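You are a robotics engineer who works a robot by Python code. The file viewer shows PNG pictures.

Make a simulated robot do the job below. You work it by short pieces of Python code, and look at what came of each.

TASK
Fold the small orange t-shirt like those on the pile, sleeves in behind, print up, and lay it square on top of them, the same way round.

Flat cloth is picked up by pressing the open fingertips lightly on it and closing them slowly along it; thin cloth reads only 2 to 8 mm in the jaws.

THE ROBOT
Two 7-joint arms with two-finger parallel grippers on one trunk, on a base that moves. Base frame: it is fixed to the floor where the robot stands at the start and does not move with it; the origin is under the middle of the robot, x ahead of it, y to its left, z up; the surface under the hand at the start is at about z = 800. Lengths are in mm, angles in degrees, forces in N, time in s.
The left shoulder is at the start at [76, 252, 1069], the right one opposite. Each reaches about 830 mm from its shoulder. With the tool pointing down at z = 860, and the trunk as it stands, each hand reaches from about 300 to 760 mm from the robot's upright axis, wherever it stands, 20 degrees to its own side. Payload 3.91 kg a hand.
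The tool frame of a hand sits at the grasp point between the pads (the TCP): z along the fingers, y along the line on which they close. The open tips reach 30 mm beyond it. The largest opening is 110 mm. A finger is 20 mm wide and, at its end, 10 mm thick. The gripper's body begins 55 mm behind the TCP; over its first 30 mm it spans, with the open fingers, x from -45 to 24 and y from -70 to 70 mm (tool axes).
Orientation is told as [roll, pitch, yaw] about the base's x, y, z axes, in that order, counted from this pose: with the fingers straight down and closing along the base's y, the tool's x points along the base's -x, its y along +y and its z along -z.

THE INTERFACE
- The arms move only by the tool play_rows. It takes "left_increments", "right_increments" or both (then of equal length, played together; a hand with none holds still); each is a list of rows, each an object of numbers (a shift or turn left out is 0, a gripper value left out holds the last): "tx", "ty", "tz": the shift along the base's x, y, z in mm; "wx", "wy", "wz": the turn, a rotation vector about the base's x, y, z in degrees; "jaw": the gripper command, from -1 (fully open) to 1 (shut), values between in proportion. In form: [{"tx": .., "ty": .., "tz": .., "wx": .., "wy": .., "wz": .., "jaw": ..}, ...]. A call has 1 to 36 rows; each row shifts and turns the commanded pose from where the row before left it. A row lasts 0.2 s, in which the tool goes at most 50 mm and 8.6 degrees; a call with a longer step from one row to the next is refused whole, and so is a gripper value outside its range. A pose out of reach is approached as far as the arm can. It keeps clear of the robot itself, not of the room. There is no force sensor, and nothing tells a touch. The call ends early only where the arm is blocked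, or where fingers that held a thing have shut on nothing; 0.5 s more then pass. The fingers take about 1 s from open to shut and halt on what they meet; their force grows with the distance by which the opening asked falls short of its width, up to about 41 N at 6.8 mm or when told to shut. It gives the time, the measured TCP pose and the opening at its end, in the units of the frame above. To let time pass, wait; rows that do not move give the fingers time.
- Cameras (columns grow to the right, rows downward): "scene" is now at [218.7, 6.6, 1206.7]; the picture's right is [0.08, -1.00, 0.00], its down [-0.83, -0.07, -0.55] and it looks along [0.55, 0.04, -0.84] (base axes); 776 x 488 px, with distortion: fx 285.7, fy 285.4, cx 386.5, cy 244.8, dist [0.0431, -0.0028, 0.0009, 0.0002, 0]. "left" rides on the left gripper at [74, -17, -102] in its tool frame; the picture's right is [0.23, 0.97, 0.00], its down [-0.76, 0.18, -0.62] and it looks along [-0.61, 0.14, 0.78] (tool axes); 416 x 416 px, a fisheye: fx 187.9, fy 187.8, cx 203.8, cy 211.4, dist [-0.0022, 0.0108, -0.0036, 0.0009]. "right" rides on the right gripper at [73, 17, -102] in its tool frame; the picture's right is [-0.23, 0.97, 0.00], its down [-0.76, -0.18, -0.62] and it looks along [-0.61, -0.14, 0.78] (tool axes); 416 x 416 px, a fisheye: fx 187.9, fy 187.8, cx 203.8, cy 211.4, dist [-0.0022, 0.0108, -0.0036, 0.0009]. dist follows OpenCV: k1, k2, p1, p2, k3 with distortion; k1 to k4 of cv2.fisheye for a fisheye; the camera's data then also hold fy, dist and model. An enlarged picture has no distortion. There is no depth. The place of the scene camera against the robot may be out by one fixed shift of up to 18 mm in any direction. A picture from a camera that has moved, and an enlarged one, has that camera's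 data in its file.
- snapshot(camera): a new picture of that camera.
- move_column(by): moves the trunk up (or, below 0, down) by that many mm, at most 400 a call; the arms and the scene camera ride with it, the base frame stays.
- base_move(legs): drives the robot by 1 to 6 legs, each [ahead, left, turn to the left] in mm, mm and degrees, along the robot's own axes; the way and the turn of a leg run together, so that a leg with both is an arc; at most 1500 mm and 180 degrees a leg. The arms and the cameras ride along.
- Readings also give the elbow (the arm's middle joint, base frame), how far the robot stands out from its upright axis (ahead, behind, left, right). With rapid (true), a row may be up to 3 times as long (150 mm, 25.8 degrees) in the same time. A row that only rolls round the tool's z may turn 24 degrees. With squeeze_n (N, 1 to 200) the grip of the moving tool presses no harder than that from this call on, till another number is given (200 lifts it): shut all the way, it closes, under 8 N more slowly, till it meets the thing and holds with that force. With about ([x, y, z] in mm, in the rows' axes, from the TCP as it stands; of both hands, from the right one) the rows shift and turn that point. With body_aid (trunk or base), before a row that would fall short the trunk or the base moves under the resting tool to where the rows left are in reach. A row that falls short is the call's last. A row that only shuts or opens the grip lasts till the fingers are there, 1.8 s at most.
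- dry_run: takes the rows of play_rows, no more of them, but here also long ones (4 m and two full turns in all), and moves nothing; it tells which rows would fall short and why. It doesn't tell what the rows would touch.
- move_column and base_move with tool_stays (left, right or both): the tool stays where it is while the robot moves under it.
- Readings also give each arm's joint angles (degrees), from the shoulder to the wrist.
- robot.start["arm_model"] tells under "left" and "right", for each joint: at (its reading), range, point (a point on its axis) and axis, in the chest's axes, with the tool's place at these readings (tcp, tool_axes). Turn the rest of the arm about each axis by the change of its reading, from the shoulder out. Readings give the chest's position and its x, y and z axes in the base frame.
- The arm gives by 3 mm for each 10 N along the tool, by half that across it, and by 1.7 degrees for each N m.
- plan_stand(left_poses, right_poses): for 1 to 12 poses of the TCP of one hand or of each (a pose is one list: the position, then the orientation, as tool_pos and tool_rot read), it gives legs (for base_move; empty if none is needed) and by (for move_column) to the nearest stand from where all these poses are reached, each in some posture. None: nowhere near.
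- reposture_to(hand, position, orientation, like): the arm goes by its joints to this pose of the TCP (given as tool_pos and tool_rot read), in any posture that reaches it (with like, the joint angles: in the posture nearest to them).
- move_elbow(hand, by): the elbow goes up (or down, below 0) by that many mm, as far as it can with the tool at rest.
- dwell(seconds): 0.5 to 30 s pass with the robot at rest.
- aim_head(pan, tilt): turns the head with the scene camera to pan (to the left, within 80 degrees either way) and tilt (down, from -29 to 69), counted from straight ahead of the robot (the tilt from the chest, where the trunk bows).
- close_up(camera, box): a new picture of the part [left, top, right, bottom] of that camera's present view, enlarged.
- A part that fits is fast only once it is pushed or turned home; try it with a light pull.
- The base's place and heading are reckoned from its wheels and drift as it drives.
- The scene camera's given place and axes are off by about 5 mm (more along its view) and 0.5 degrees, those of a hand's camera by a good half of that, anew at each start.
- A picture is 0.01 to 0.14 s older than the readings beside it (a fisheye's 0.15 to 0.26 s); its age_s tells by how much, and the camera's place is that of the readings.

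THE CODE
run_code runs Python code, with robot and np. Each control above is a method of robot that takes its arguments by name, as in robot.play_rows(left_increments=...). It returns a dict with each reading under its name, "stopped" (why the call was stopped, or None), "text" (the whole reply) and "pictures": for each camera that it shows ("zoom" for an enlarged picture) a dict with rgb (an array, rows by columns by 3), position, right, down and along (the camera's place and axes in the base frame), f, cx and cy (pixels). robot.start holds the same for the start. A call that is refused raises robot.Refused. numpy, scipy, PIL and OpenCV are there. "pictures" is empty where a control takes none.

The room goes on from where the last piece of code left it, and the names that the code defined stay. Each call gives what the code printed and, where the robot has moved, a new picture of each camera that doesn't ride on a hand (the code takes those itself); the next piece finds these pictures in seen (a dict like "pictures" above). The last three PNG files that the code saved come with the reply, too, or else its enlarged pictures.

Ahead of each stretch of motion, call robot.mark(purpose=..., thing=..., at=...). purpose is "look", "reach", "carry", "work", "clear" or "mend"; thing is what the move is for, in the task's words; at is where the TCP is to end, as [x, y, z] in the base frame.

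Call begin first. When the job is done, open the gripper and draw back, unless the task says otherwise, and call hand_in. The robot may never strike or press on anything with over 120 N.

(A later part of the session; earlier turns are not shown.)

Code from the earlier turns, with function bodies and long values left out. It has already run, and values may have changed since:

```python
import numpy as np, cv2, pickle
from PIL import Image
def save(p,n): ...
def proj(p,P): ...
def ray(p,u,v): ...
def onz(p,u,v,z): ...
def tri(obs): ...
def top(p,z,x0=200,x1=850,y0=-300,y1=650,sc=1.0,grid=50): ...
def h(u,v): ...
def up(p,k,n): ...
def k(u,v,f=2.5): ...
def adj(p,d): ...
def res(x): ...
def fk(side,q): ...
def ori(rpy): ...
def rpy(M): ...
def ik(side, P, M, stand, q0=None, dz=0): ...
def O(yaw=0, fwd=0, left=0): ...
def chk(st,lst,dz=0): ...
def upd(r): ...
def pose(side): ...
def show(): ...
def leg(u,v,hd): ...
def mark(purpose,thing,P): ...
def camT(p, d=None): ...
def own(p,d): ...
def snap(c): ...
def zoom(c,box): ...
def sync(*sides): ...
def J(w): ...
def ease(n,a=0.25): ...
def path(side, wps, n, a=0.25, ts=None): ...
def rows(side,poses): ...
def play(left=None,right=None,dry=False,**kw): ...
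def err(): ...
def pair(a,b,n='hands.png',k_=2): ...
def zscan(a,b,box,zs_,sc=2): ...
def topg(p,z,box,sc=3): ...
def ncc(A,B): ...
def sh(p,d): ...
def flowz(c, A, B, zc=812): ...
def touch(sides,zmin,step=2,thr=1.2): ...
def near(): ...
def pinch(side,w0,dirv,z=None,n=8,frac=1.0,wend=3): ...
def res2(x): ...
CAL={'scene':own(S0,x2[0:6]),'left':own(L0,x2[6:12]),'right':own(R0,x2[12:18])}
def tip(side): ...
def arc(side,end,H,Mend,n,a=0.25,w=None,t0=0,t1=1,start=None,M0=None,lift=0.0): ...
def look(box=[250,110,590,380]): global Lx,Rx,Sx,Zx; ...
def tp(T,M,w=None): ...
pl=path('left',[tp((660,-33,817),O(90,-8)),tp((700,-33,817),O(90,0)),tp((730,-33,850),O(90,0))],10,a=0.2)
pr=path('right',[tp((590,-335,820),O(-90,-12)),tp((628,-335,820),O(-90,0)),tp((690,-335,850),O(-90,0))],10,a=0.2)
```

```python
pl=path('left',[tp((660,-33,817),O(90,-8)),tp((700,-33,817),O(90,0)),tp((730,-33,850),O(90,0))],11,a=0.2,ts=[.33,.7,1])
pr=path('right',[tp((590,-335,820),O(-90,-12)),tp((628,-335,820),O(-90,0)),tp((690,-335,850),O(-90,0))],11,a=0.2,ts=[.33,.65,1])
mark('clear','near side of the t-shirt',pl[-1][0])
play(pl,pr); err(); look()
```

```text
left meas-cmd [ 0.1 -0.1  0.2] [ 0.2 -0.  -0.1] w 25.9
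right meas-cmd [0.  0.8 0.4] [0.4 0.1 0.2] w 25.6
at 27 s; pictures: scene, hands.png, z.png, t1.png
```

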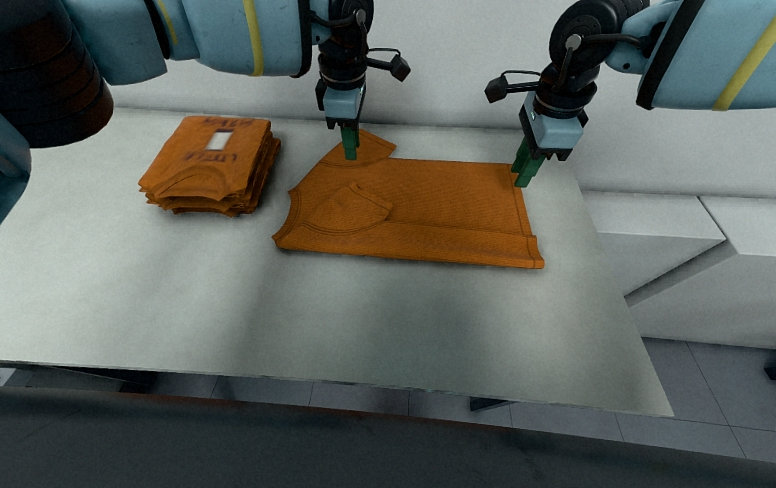

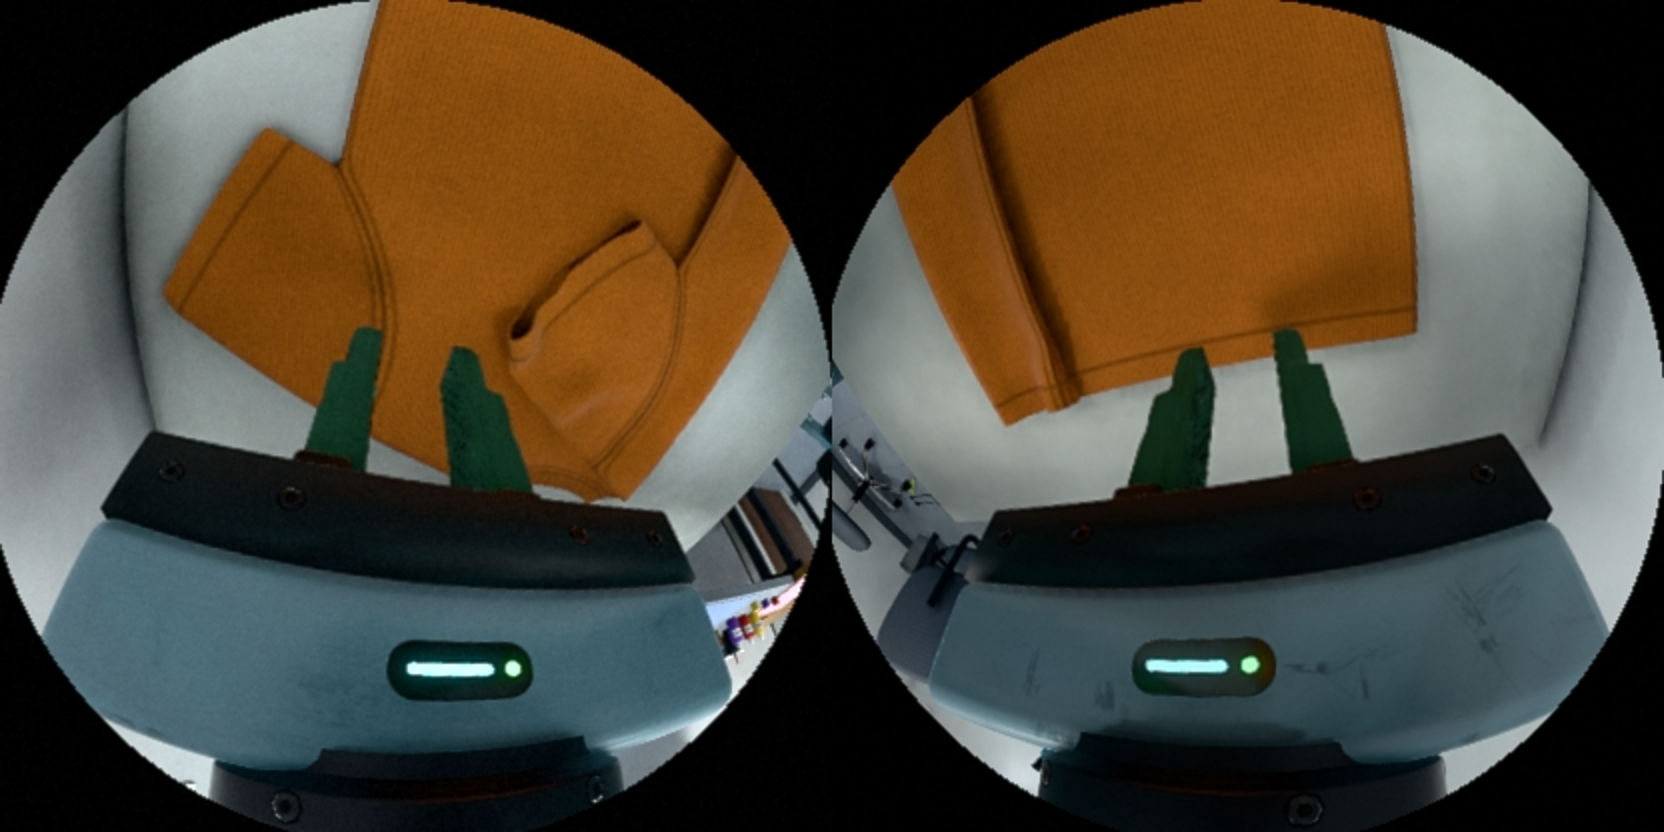

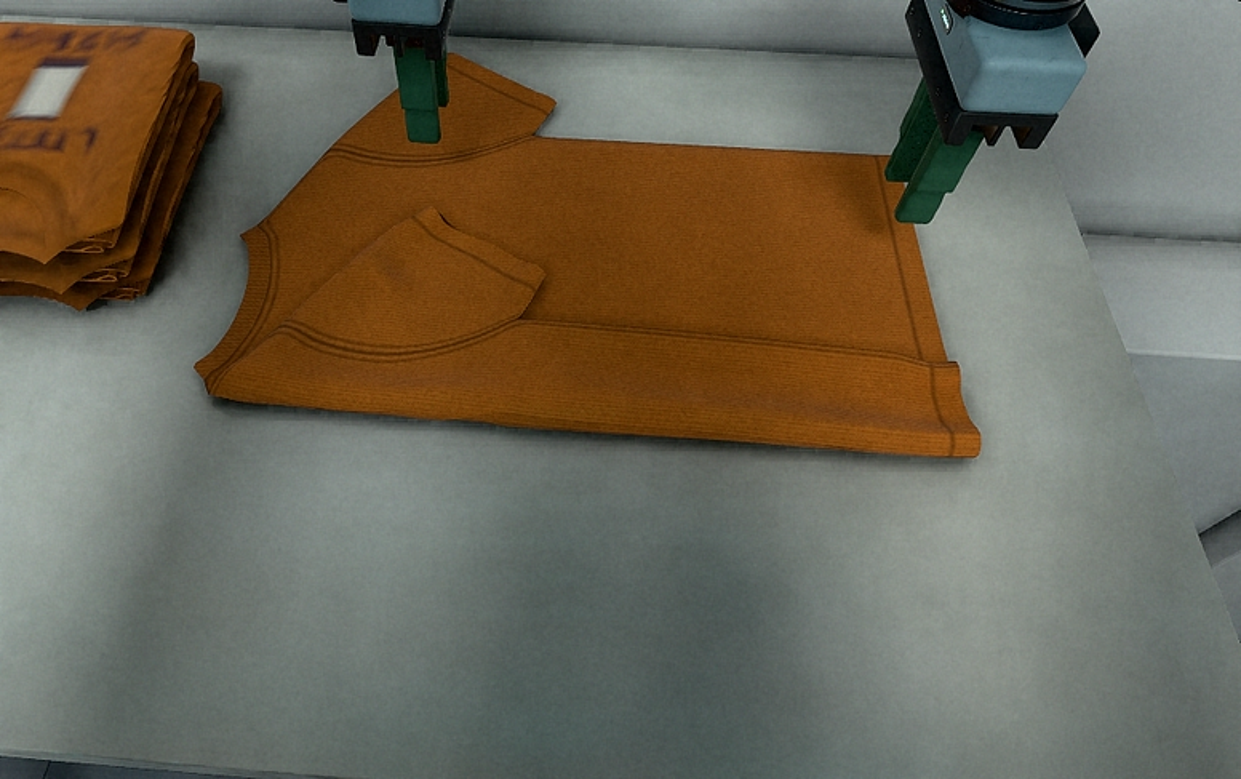

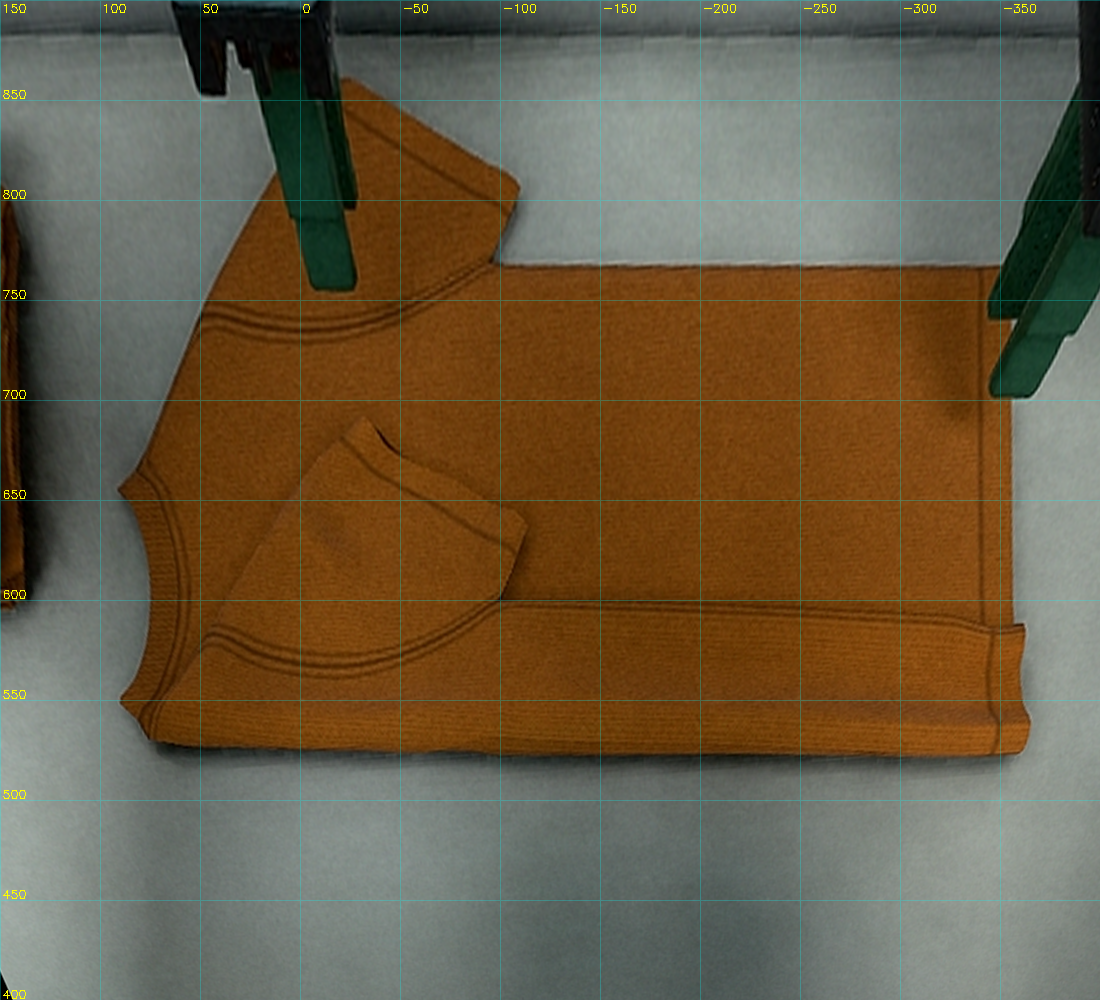

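```python
Image.fromarray(np.hstack([top(camT(Lx,CAL['left']),806,x0=500,x1=910,y0=-170,y1=100,sc=2.5,grid=20),top(camT(Rx,CAL['right']),806,x0=500,x1=910,y0=-430,y1=-180,sc=2.5,grid=20)])).save('t2.png')
st=(76.6,-143.8,0)
chk(st,[('left',(830,-30,832),(0,20)),('left',(828,-30,832),(0,25)),('left',(540,-30,850),(0,40)),('right',(755,-335,835),(-90,0)),('right',(625,-335,845),(-90,40))])
```

```text
(76.6, -143.8, 0) 0
   left (830, -30, 832) (0, 20) [ 121.5    2.4 -108.5   33.2  -85.4   62.5 -147. ] 0.0
   left (828, -30, 832) (0, 25) [ 123.4    7.1 -111.2   45.   -90.8   56.9 -137.5] 0.0
   left (540, -30, 850) (0, 40) [ 122.5   33.8 -106.3  133.6 -139.9   87.7  -74.2] 0.0
   right (755, -335, 835) (-90, 0) [ 125.1   16.6 -108.9   49.1  -75.7   78.6  -59.5] 0.0
   right (625, -335, 845) (-90, 40) [ 117.3   47.3  -99.5  121.9 -139.9   73.6   -5.1] 0.0
at 27 s; pictures: t2.png
```

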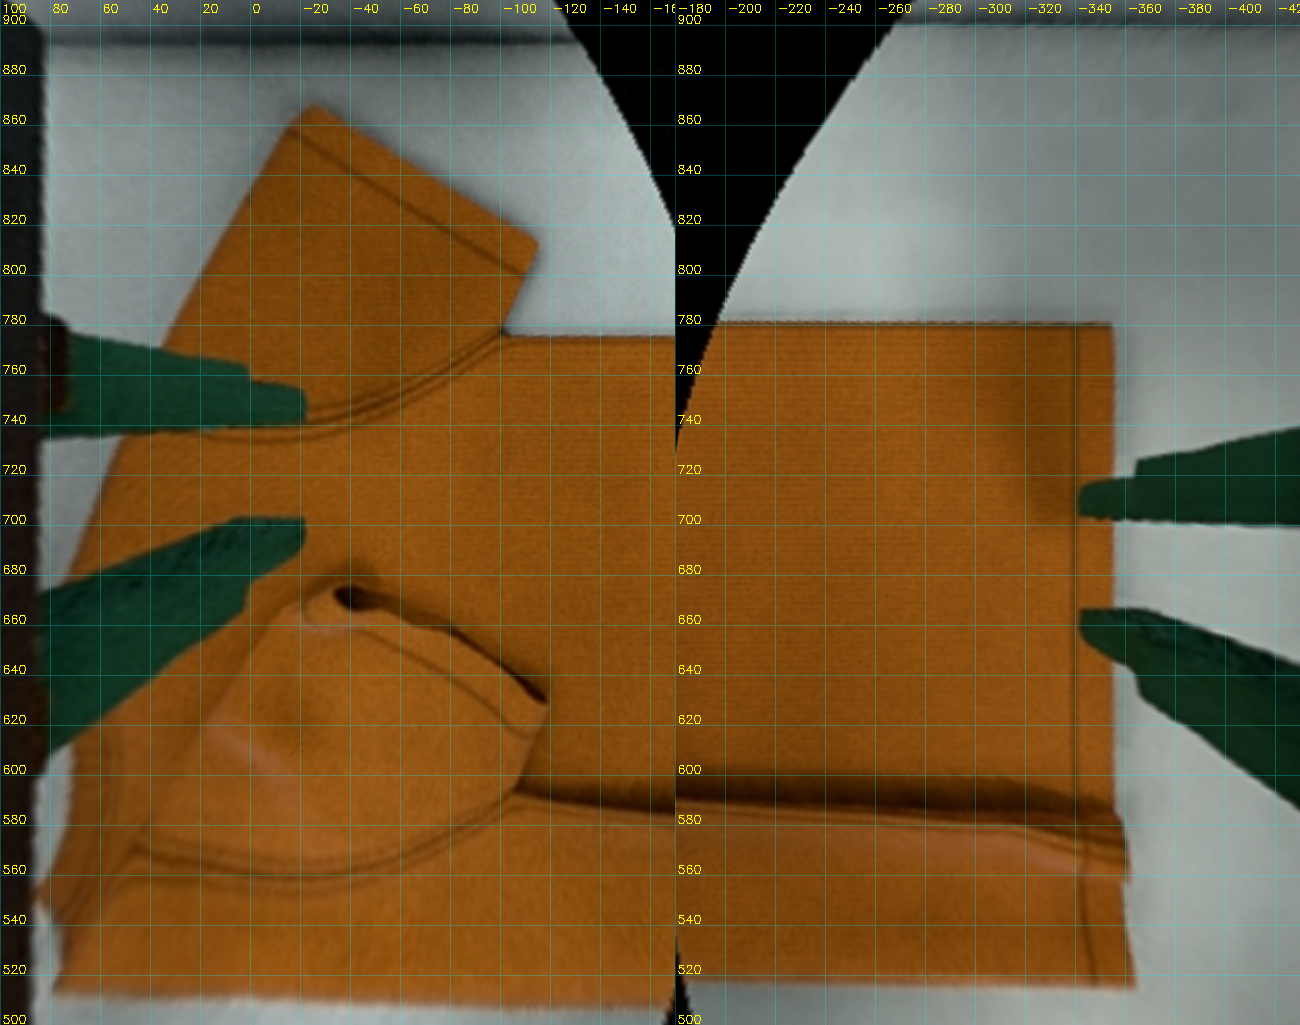

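```python
BODY=np.array([[a,b,c] for a in(-47,26) for b in(-72,72) for c in(-55,-110)]+[[a,b,c] for a in(62,92) for b in(-35,35) for c in(-90,-125)]+[[a,b,-190] for a in(-55,55) for b in(-55,55)],float)
def ext(ps):
    X=np.concatenate([BODY@M.T+P for P,M,w in ps]); return X.min(0),X.max(0)
pl=path('left',[tp((820,-32,848),O(15,18),36),tp((846,-32,820),O(0,22),36)],15,ts=[.8,1])
pr=path('right',[tp((750,-337,835),O(-90,0),32),tp((759,-337,813),O(-90,0),32)],15,ts=[.7,1])
print(ext(pl),ext(pr))
r=play(pl,pr,dry=True)
if 'every row' in r['text']:
    mark('reach','far sleeve and hem corner of the t-shirt',pl[-1][0])
    play(pl,pr); err(); show()
    Lx=snap('left');Rx=snap('right'); pair(Lx,Rx)
    Image.fromarray(np.hstack([top(camT(Lx,CAL['left']),806,x0=700,x1=910,y0=-140,y1=70,sc=3.5,grid=20),top(camT(Rx,CAL['right']),806,x0=650,x1=860,y0=-420,y1=-220,sc=3.5,grid=20)])).save('t2.png')
```

```text
(array([ 658.2, -136.3,  889.1]), array([ 857.7,   51.9, 1080.2])) (array([ 620.2, -392. ,  898. ]), array([ 831. , -243.1, 1070. ]))
left_increments 15 max step 13.4 8.1
right_increments 15 max step 9.2 0.0
every row is in reach
left meas-cmd [-0.1  0.2  0.2] [0.  0.  0.2] w 35.8
right meas-cmd [0.  0.9 0. ] [-0.1 -0.   0.2] w 31.7
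left [834.7 -31.8 848. ] z [0.37, 0.0, -0.93] rpyT [  0.  -22.    0.2] w 35.8 [122.9, 3.5, -108.9, 35.8, -86.6, 61.6, -144.8]
right [ 759.  -336.1  843. ] z [0.0, -0.0, -1.0] rpyT [  0.   -0.1 -89.8] w 31.7 [125.7, 15.4, -110.1, 47.0, -74.1, 79.0, -60.9]
base T [  76.5 -143.8] 0.0 t 30.8 stopped None chest [181.4, -82.0, 1081.5]
at 31 s; pictures: scene, hands.png, t2.png
```

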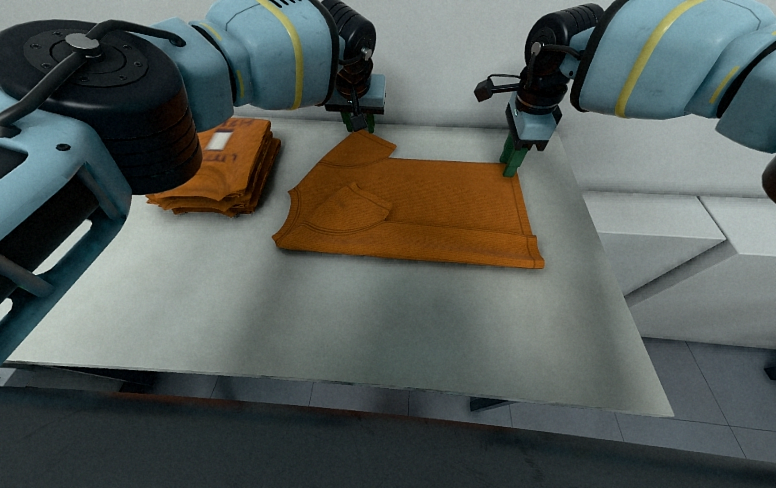

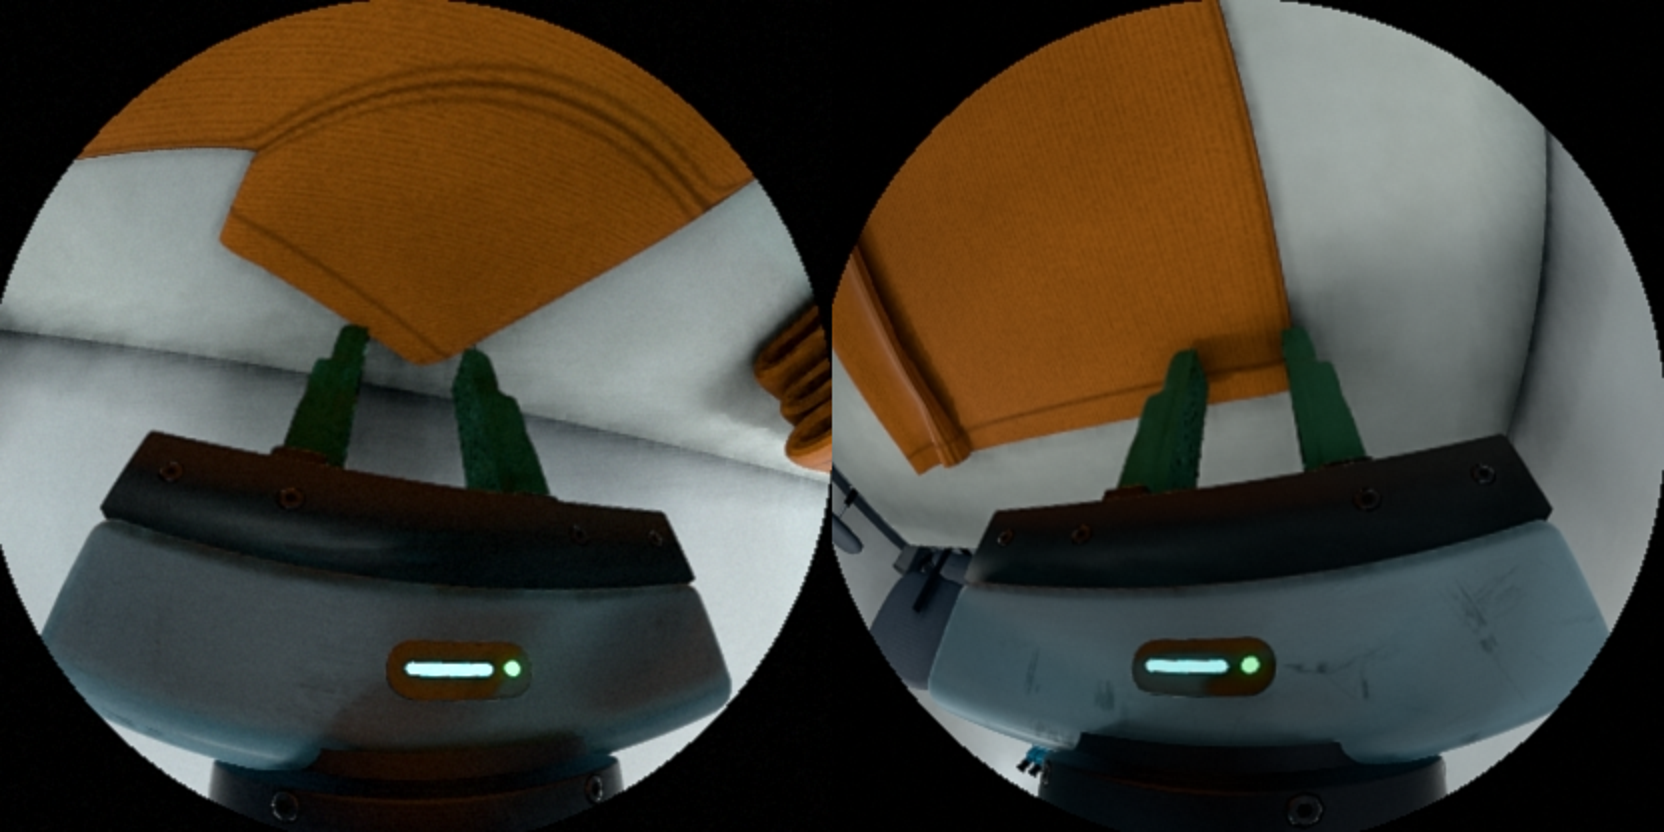

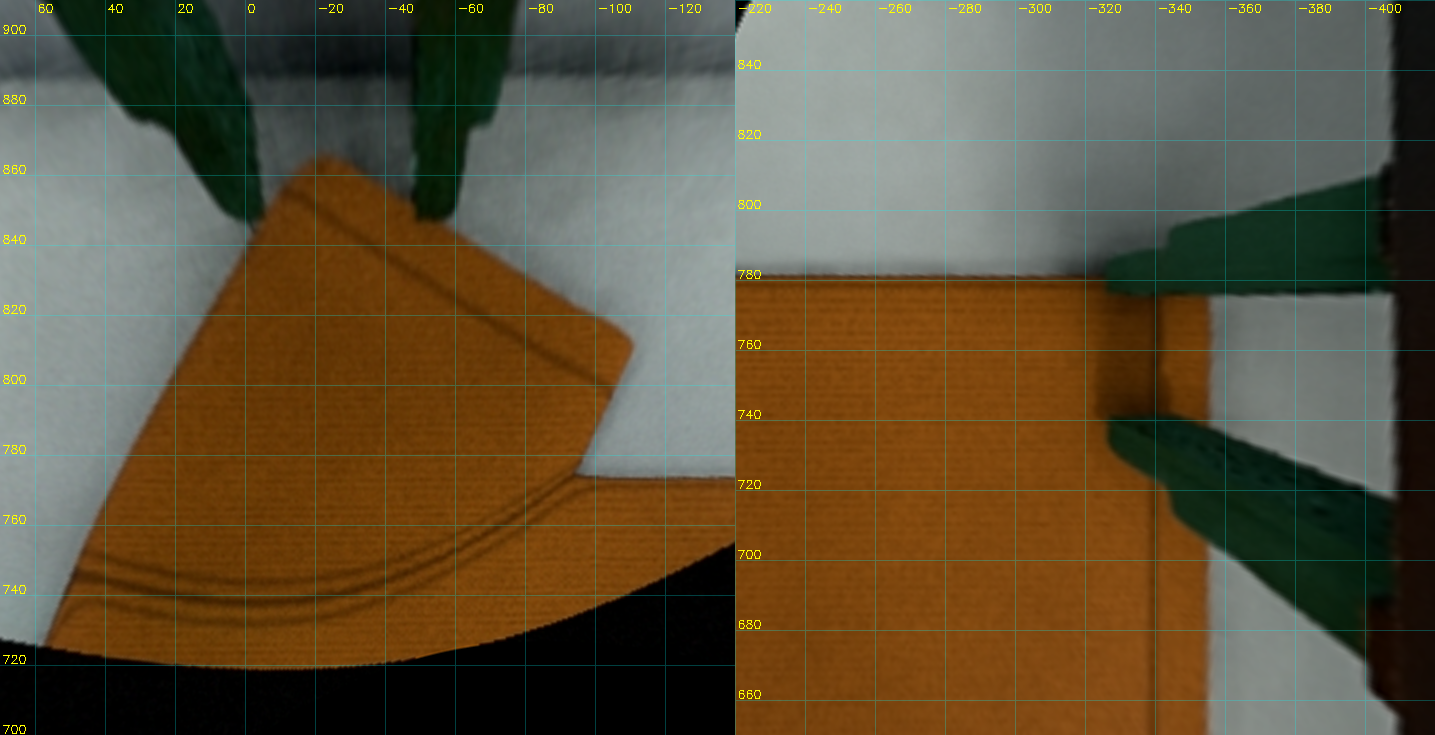

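```python
mark('reach','far sleeve and hem corner of the t-shirt',(834,-32,834))
play(path('left',[((834,-32,838),O(0,22),None)],2,a=0),path('right',[((759,-337,837),O(-90),None)],2,a=0)); err()
touch(['left','right'],826,thr=1.0); err(); near()
```

```text
left meas-cmd [0.2 0.2 0. ] [-0.  -0.   0.3] w 35.8
right meas-cmd [0.4 0.7 0.7] [-0.1 -0.   0.2] w 31.7
left cmd z 836.0 meas 836.1 lag 0.1
right cmd z 835.0 meas 837.3 lag 2.3
left cmd z 834.0 meas 834.6 lag 0.6
left cmd z 832.0 meas 834.2 lag 2.2
left meas-cmd [-0.   0.1  2.2] [-0.1 -0.2  0.3] w 35.8
right meas-cmd [0.3 0.8 2.3] [-0.1 -0.   0.2] w 31.7
at 33 s; pictures: scene, hands.png
```

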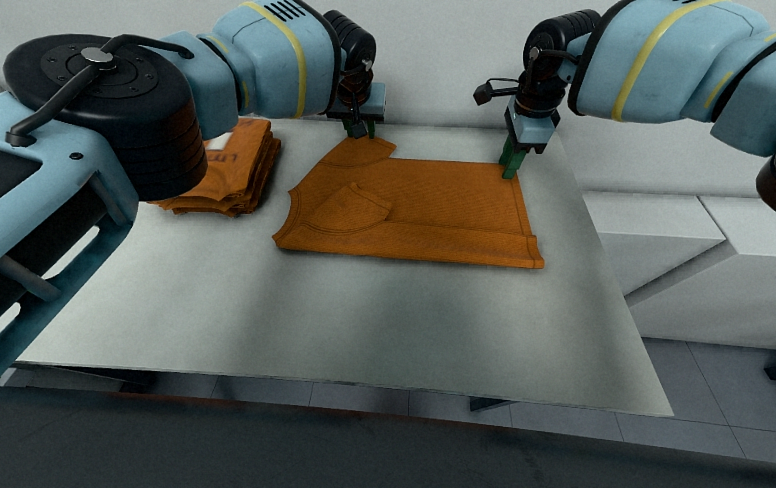

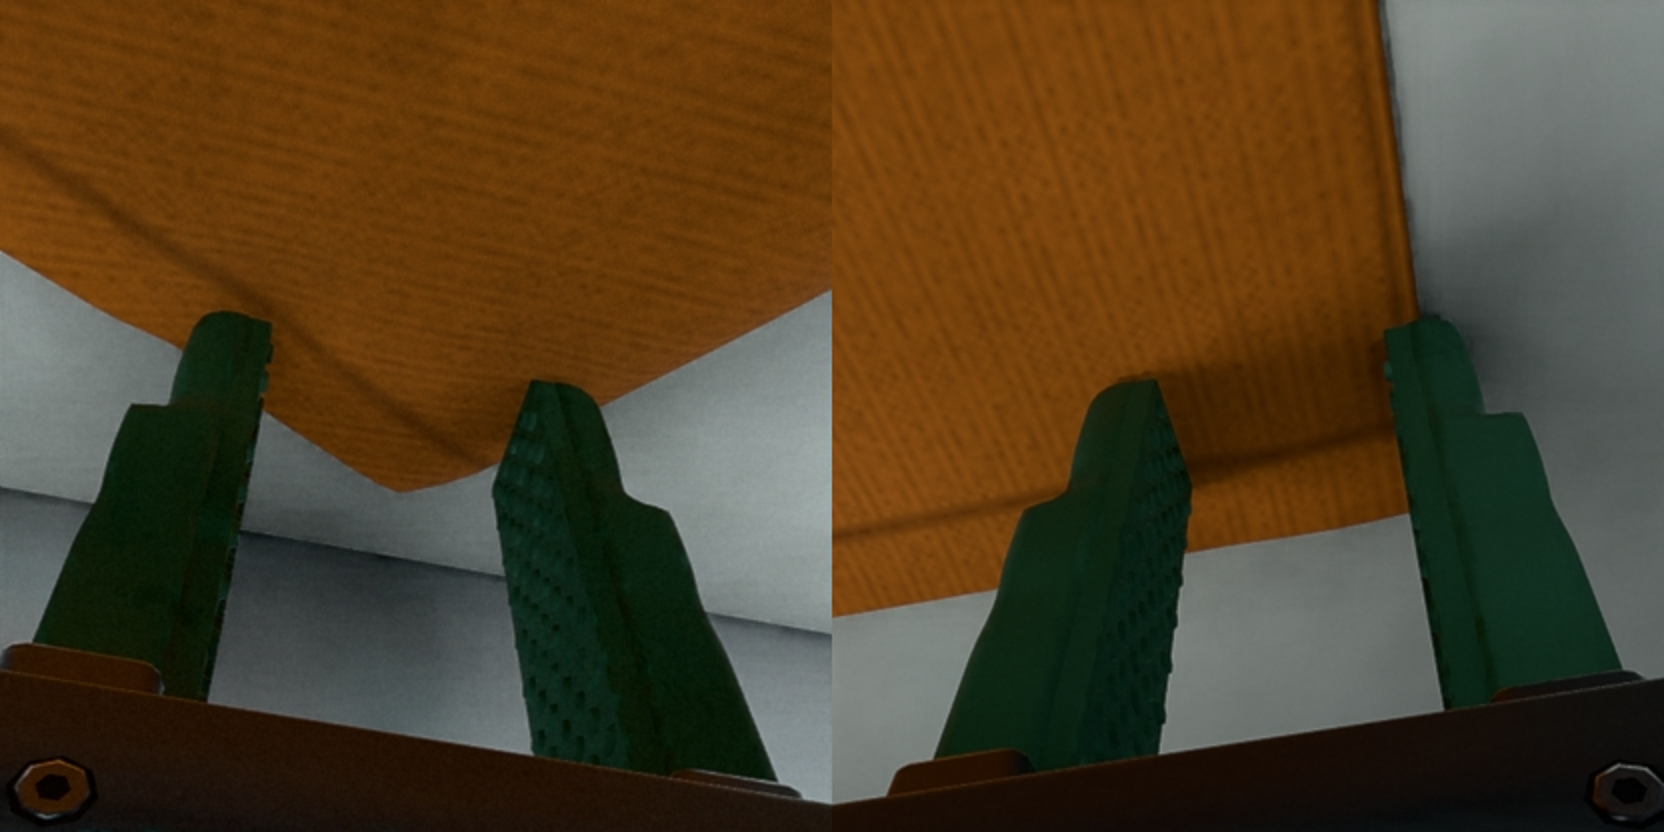

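```python
mark('work','pinch far sleeve and hem corner of the t-shirt',(834,-38,832))
play(pinch('left',36,(0,-1,0),832.5,frac=0.4)[:-1],pinch('right',32,(-1,0,0),835.5)[:-1]); err(); show(); near()
Zx=zoom('scene',[250,110,590,380]); Image.fromarray(top(camT(Zx,CAL['scene']),806,x0=450,x1=900,y0=-400,y1=150,sc=2)).save('t1.png')
```

```text
left meas-cmd [-0.1  0.7  1.7] [-0.  -0.2 -0.1] w 3.2
right meas-cmd [0.8 0.2 2. ] [ 0.  -0.3  0.2] w 5.1
left [833.9 -37.9 834.2] z [0.38, -0.0, -0.93] rpyT [ -0.  -22.2  -0.1] w 3.2 [121.4, 2.4, -108.9, 34.4, -87.0, 60.4, -145.1]
right [ 745.3 -336.8  837.5] z [0.01, 0.0, -1.0] rpyT [  0.3   0.  -89.8] w 5.1 [126.3, 18.6, -110.5, 54.2, -75.2, 77.2, -57.0]
base T [  76.6 -143.8] 0.0 t 40.0 stopped None chest [181.0, -82.2, 1081.6]
at 40 s; pictures: scene, hands.png, t1.png
```

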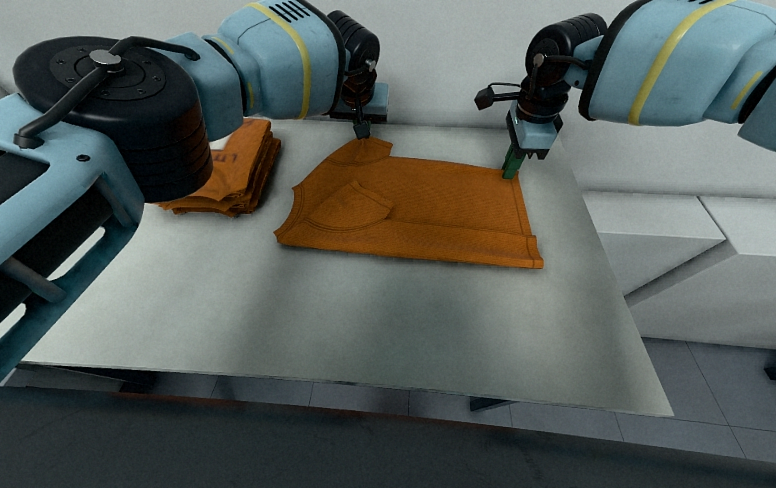

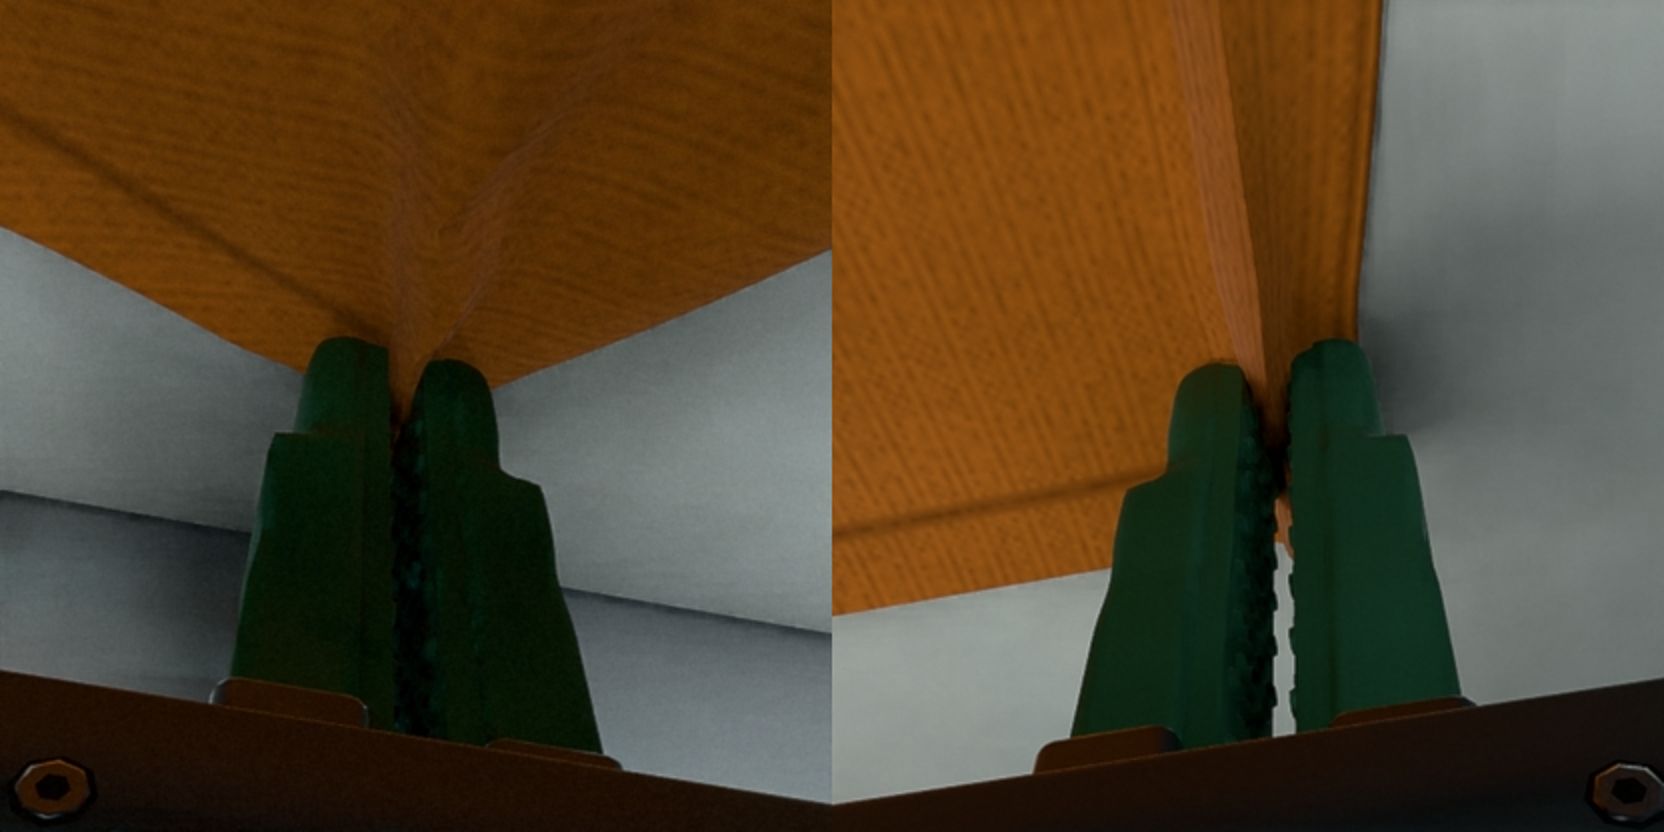

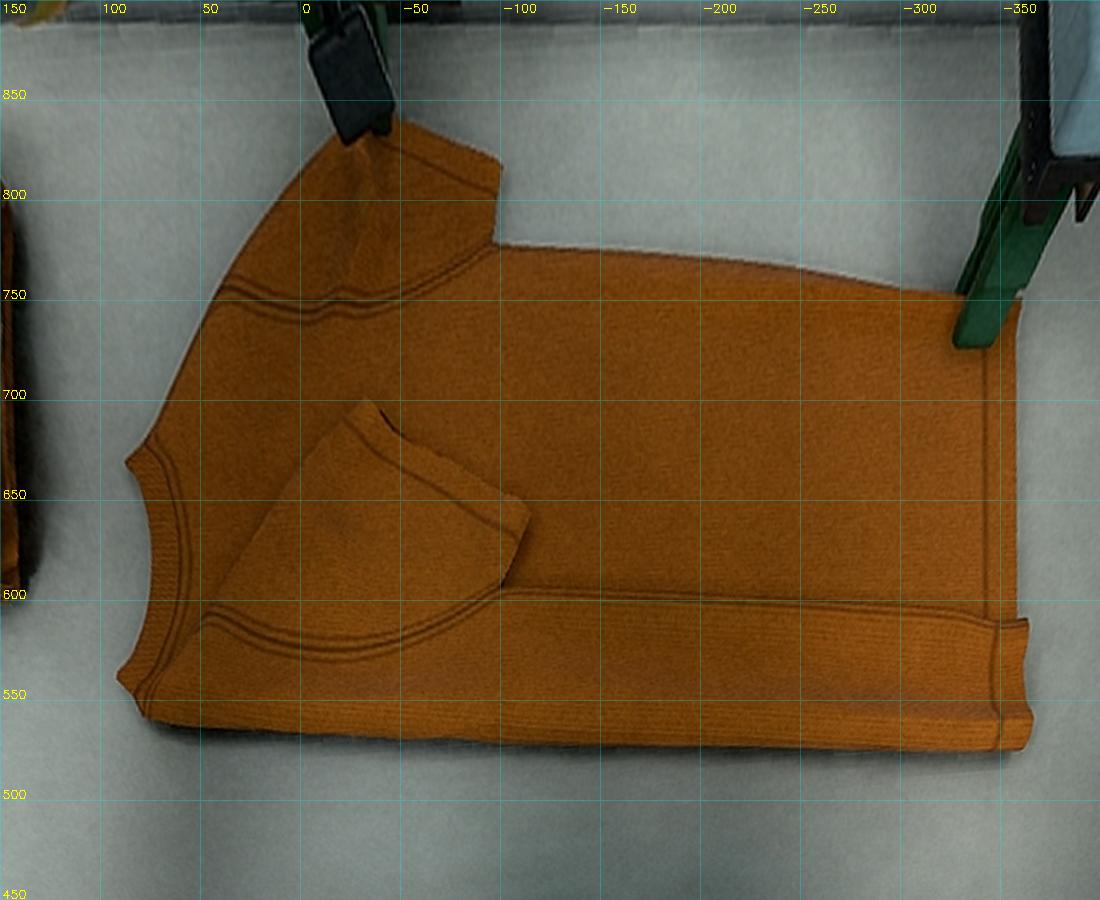

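```python
pl=arc('left',(578,-38,833),98,O(0,48),21); pr=arc('right',(667,-337,823),28,O(-90,40),21)
d=[np.linalg.norm(a[0]+30*a[1][:,2]-b[0]-30*b[1][:,2]) for a,b in zip(pl,pr)]; print(np.array(d)); print(ext(pl),ext(pr))
r=play(pl,pr,dry=True)
if 'every row' in r['text']:
    mark('work','fold far side and sleeve of the t-shirt in',pl[-1][0])
    play(pl,pr); err(); show(); look()
```

```text
[314.8 314.4 313.8 312.9 311.8 310.7 309.7 308.9 308.3 308.  307.9 308.2
 308.6 309.1 309.8 310.5 311.1 311.6 311.9 312.1 312.1]
(array([ 377.7, -110.6,  844.9]), array([ 855.7,   34. , 1128.2])) (array([ 483.5, -392. ,  841.8]), array([ 815.6, -245. , 1067.9]))
left_increments 21 max step 24.0 1.6
right_increments 21 max step 8.1 2.4
every row is in reach
left meas-cmd [-0.4  1.   0.4] [-0.1  0.1 -0. ] w 2.9
right meas-cmd [0.8 0.1 0.2] [-0.   0.2  0.1] w 3.2
left [555.3 -37.  853.5] z [0.74, -0.0, -0.67] rpyT [ -0.2 -47.9   0.1] w 2.9 [139.5, 23.9, -126.7, 133.1, -144.5, 79.5, -55.6]
right [ 648.5 -336.9  846.2] z [0.64, 0.0, -0.77] rpyT [ 39.8   0.  -89.9] w 3.2 [137.0, 40.3, -123.0, 116.9, -134.7, 60.0, 5.0]
base T [  76.6 -143.8] 0.0 t 44.6 stopped None chest [181.5, -82.1, 1080.3]
at 45 s; pictures: scene, hands.png, z.png, t1.png
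```

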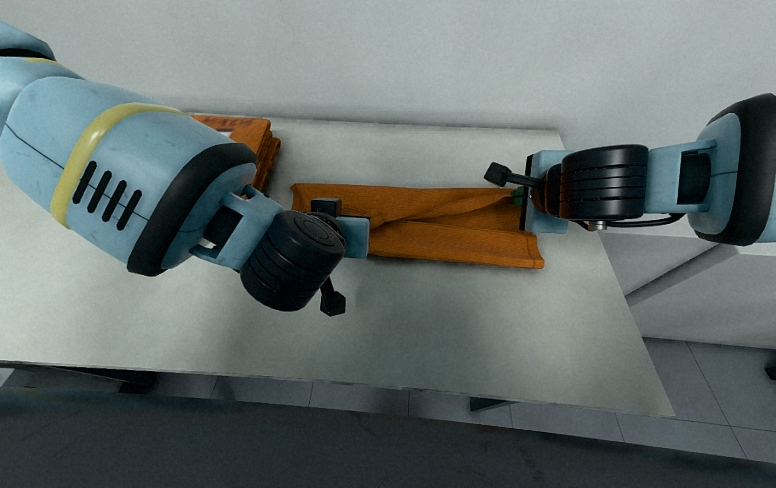

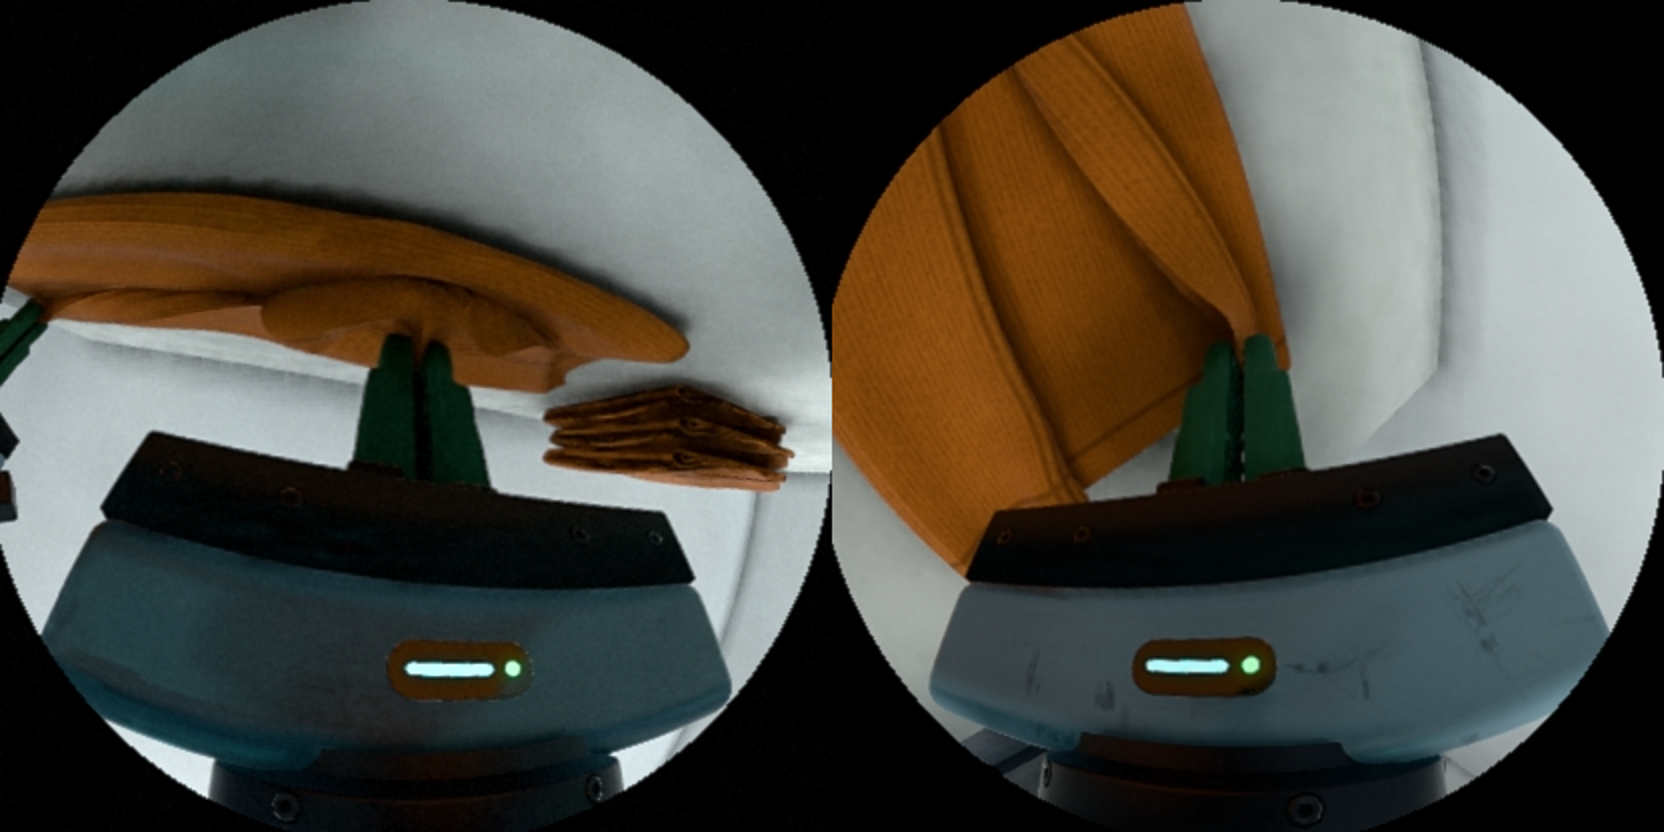

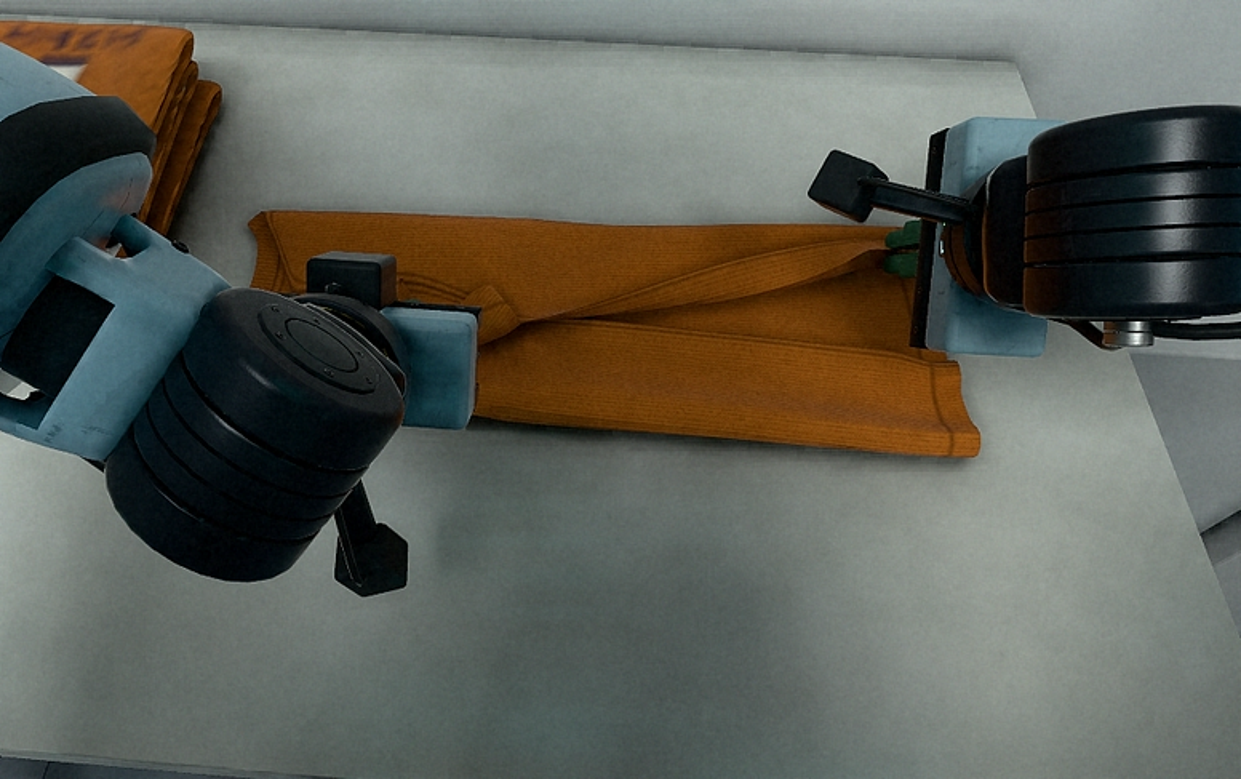

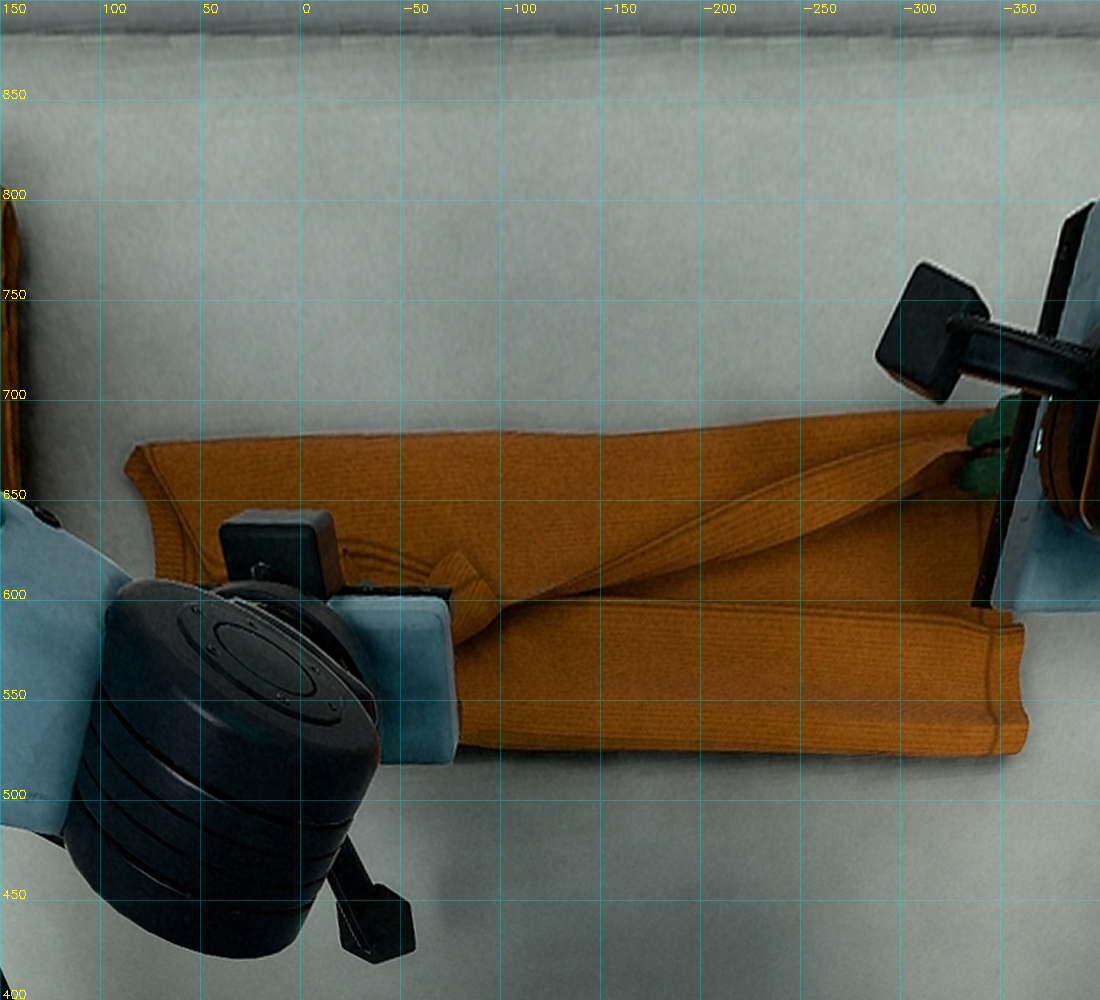

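```python
pl=path('left',[tp((602,-38,868),O(0,46)),tp((652,-38,886),O(0,44)),tp((645,-38,858),O(0,46)),tp((624,-38,838),O(0,48))],13)
pr=path('right',[tp((673,-337,824),O(-90,40))],13)
mark('mend','far side fold of the t-shirt',pl[-1][0])
play(pl,pr); err(); look()
```

```text
left meas-cmd [-0.6 -0.  -0.3] [-0.1  0.  -0.2] w 2.9
right meas-cmd [0.3 0.3 0. ] [ 0.   0.2 -0. ] w 3.2
at 48 s; pictures: scene, hands.png, z.png, t1.png
```

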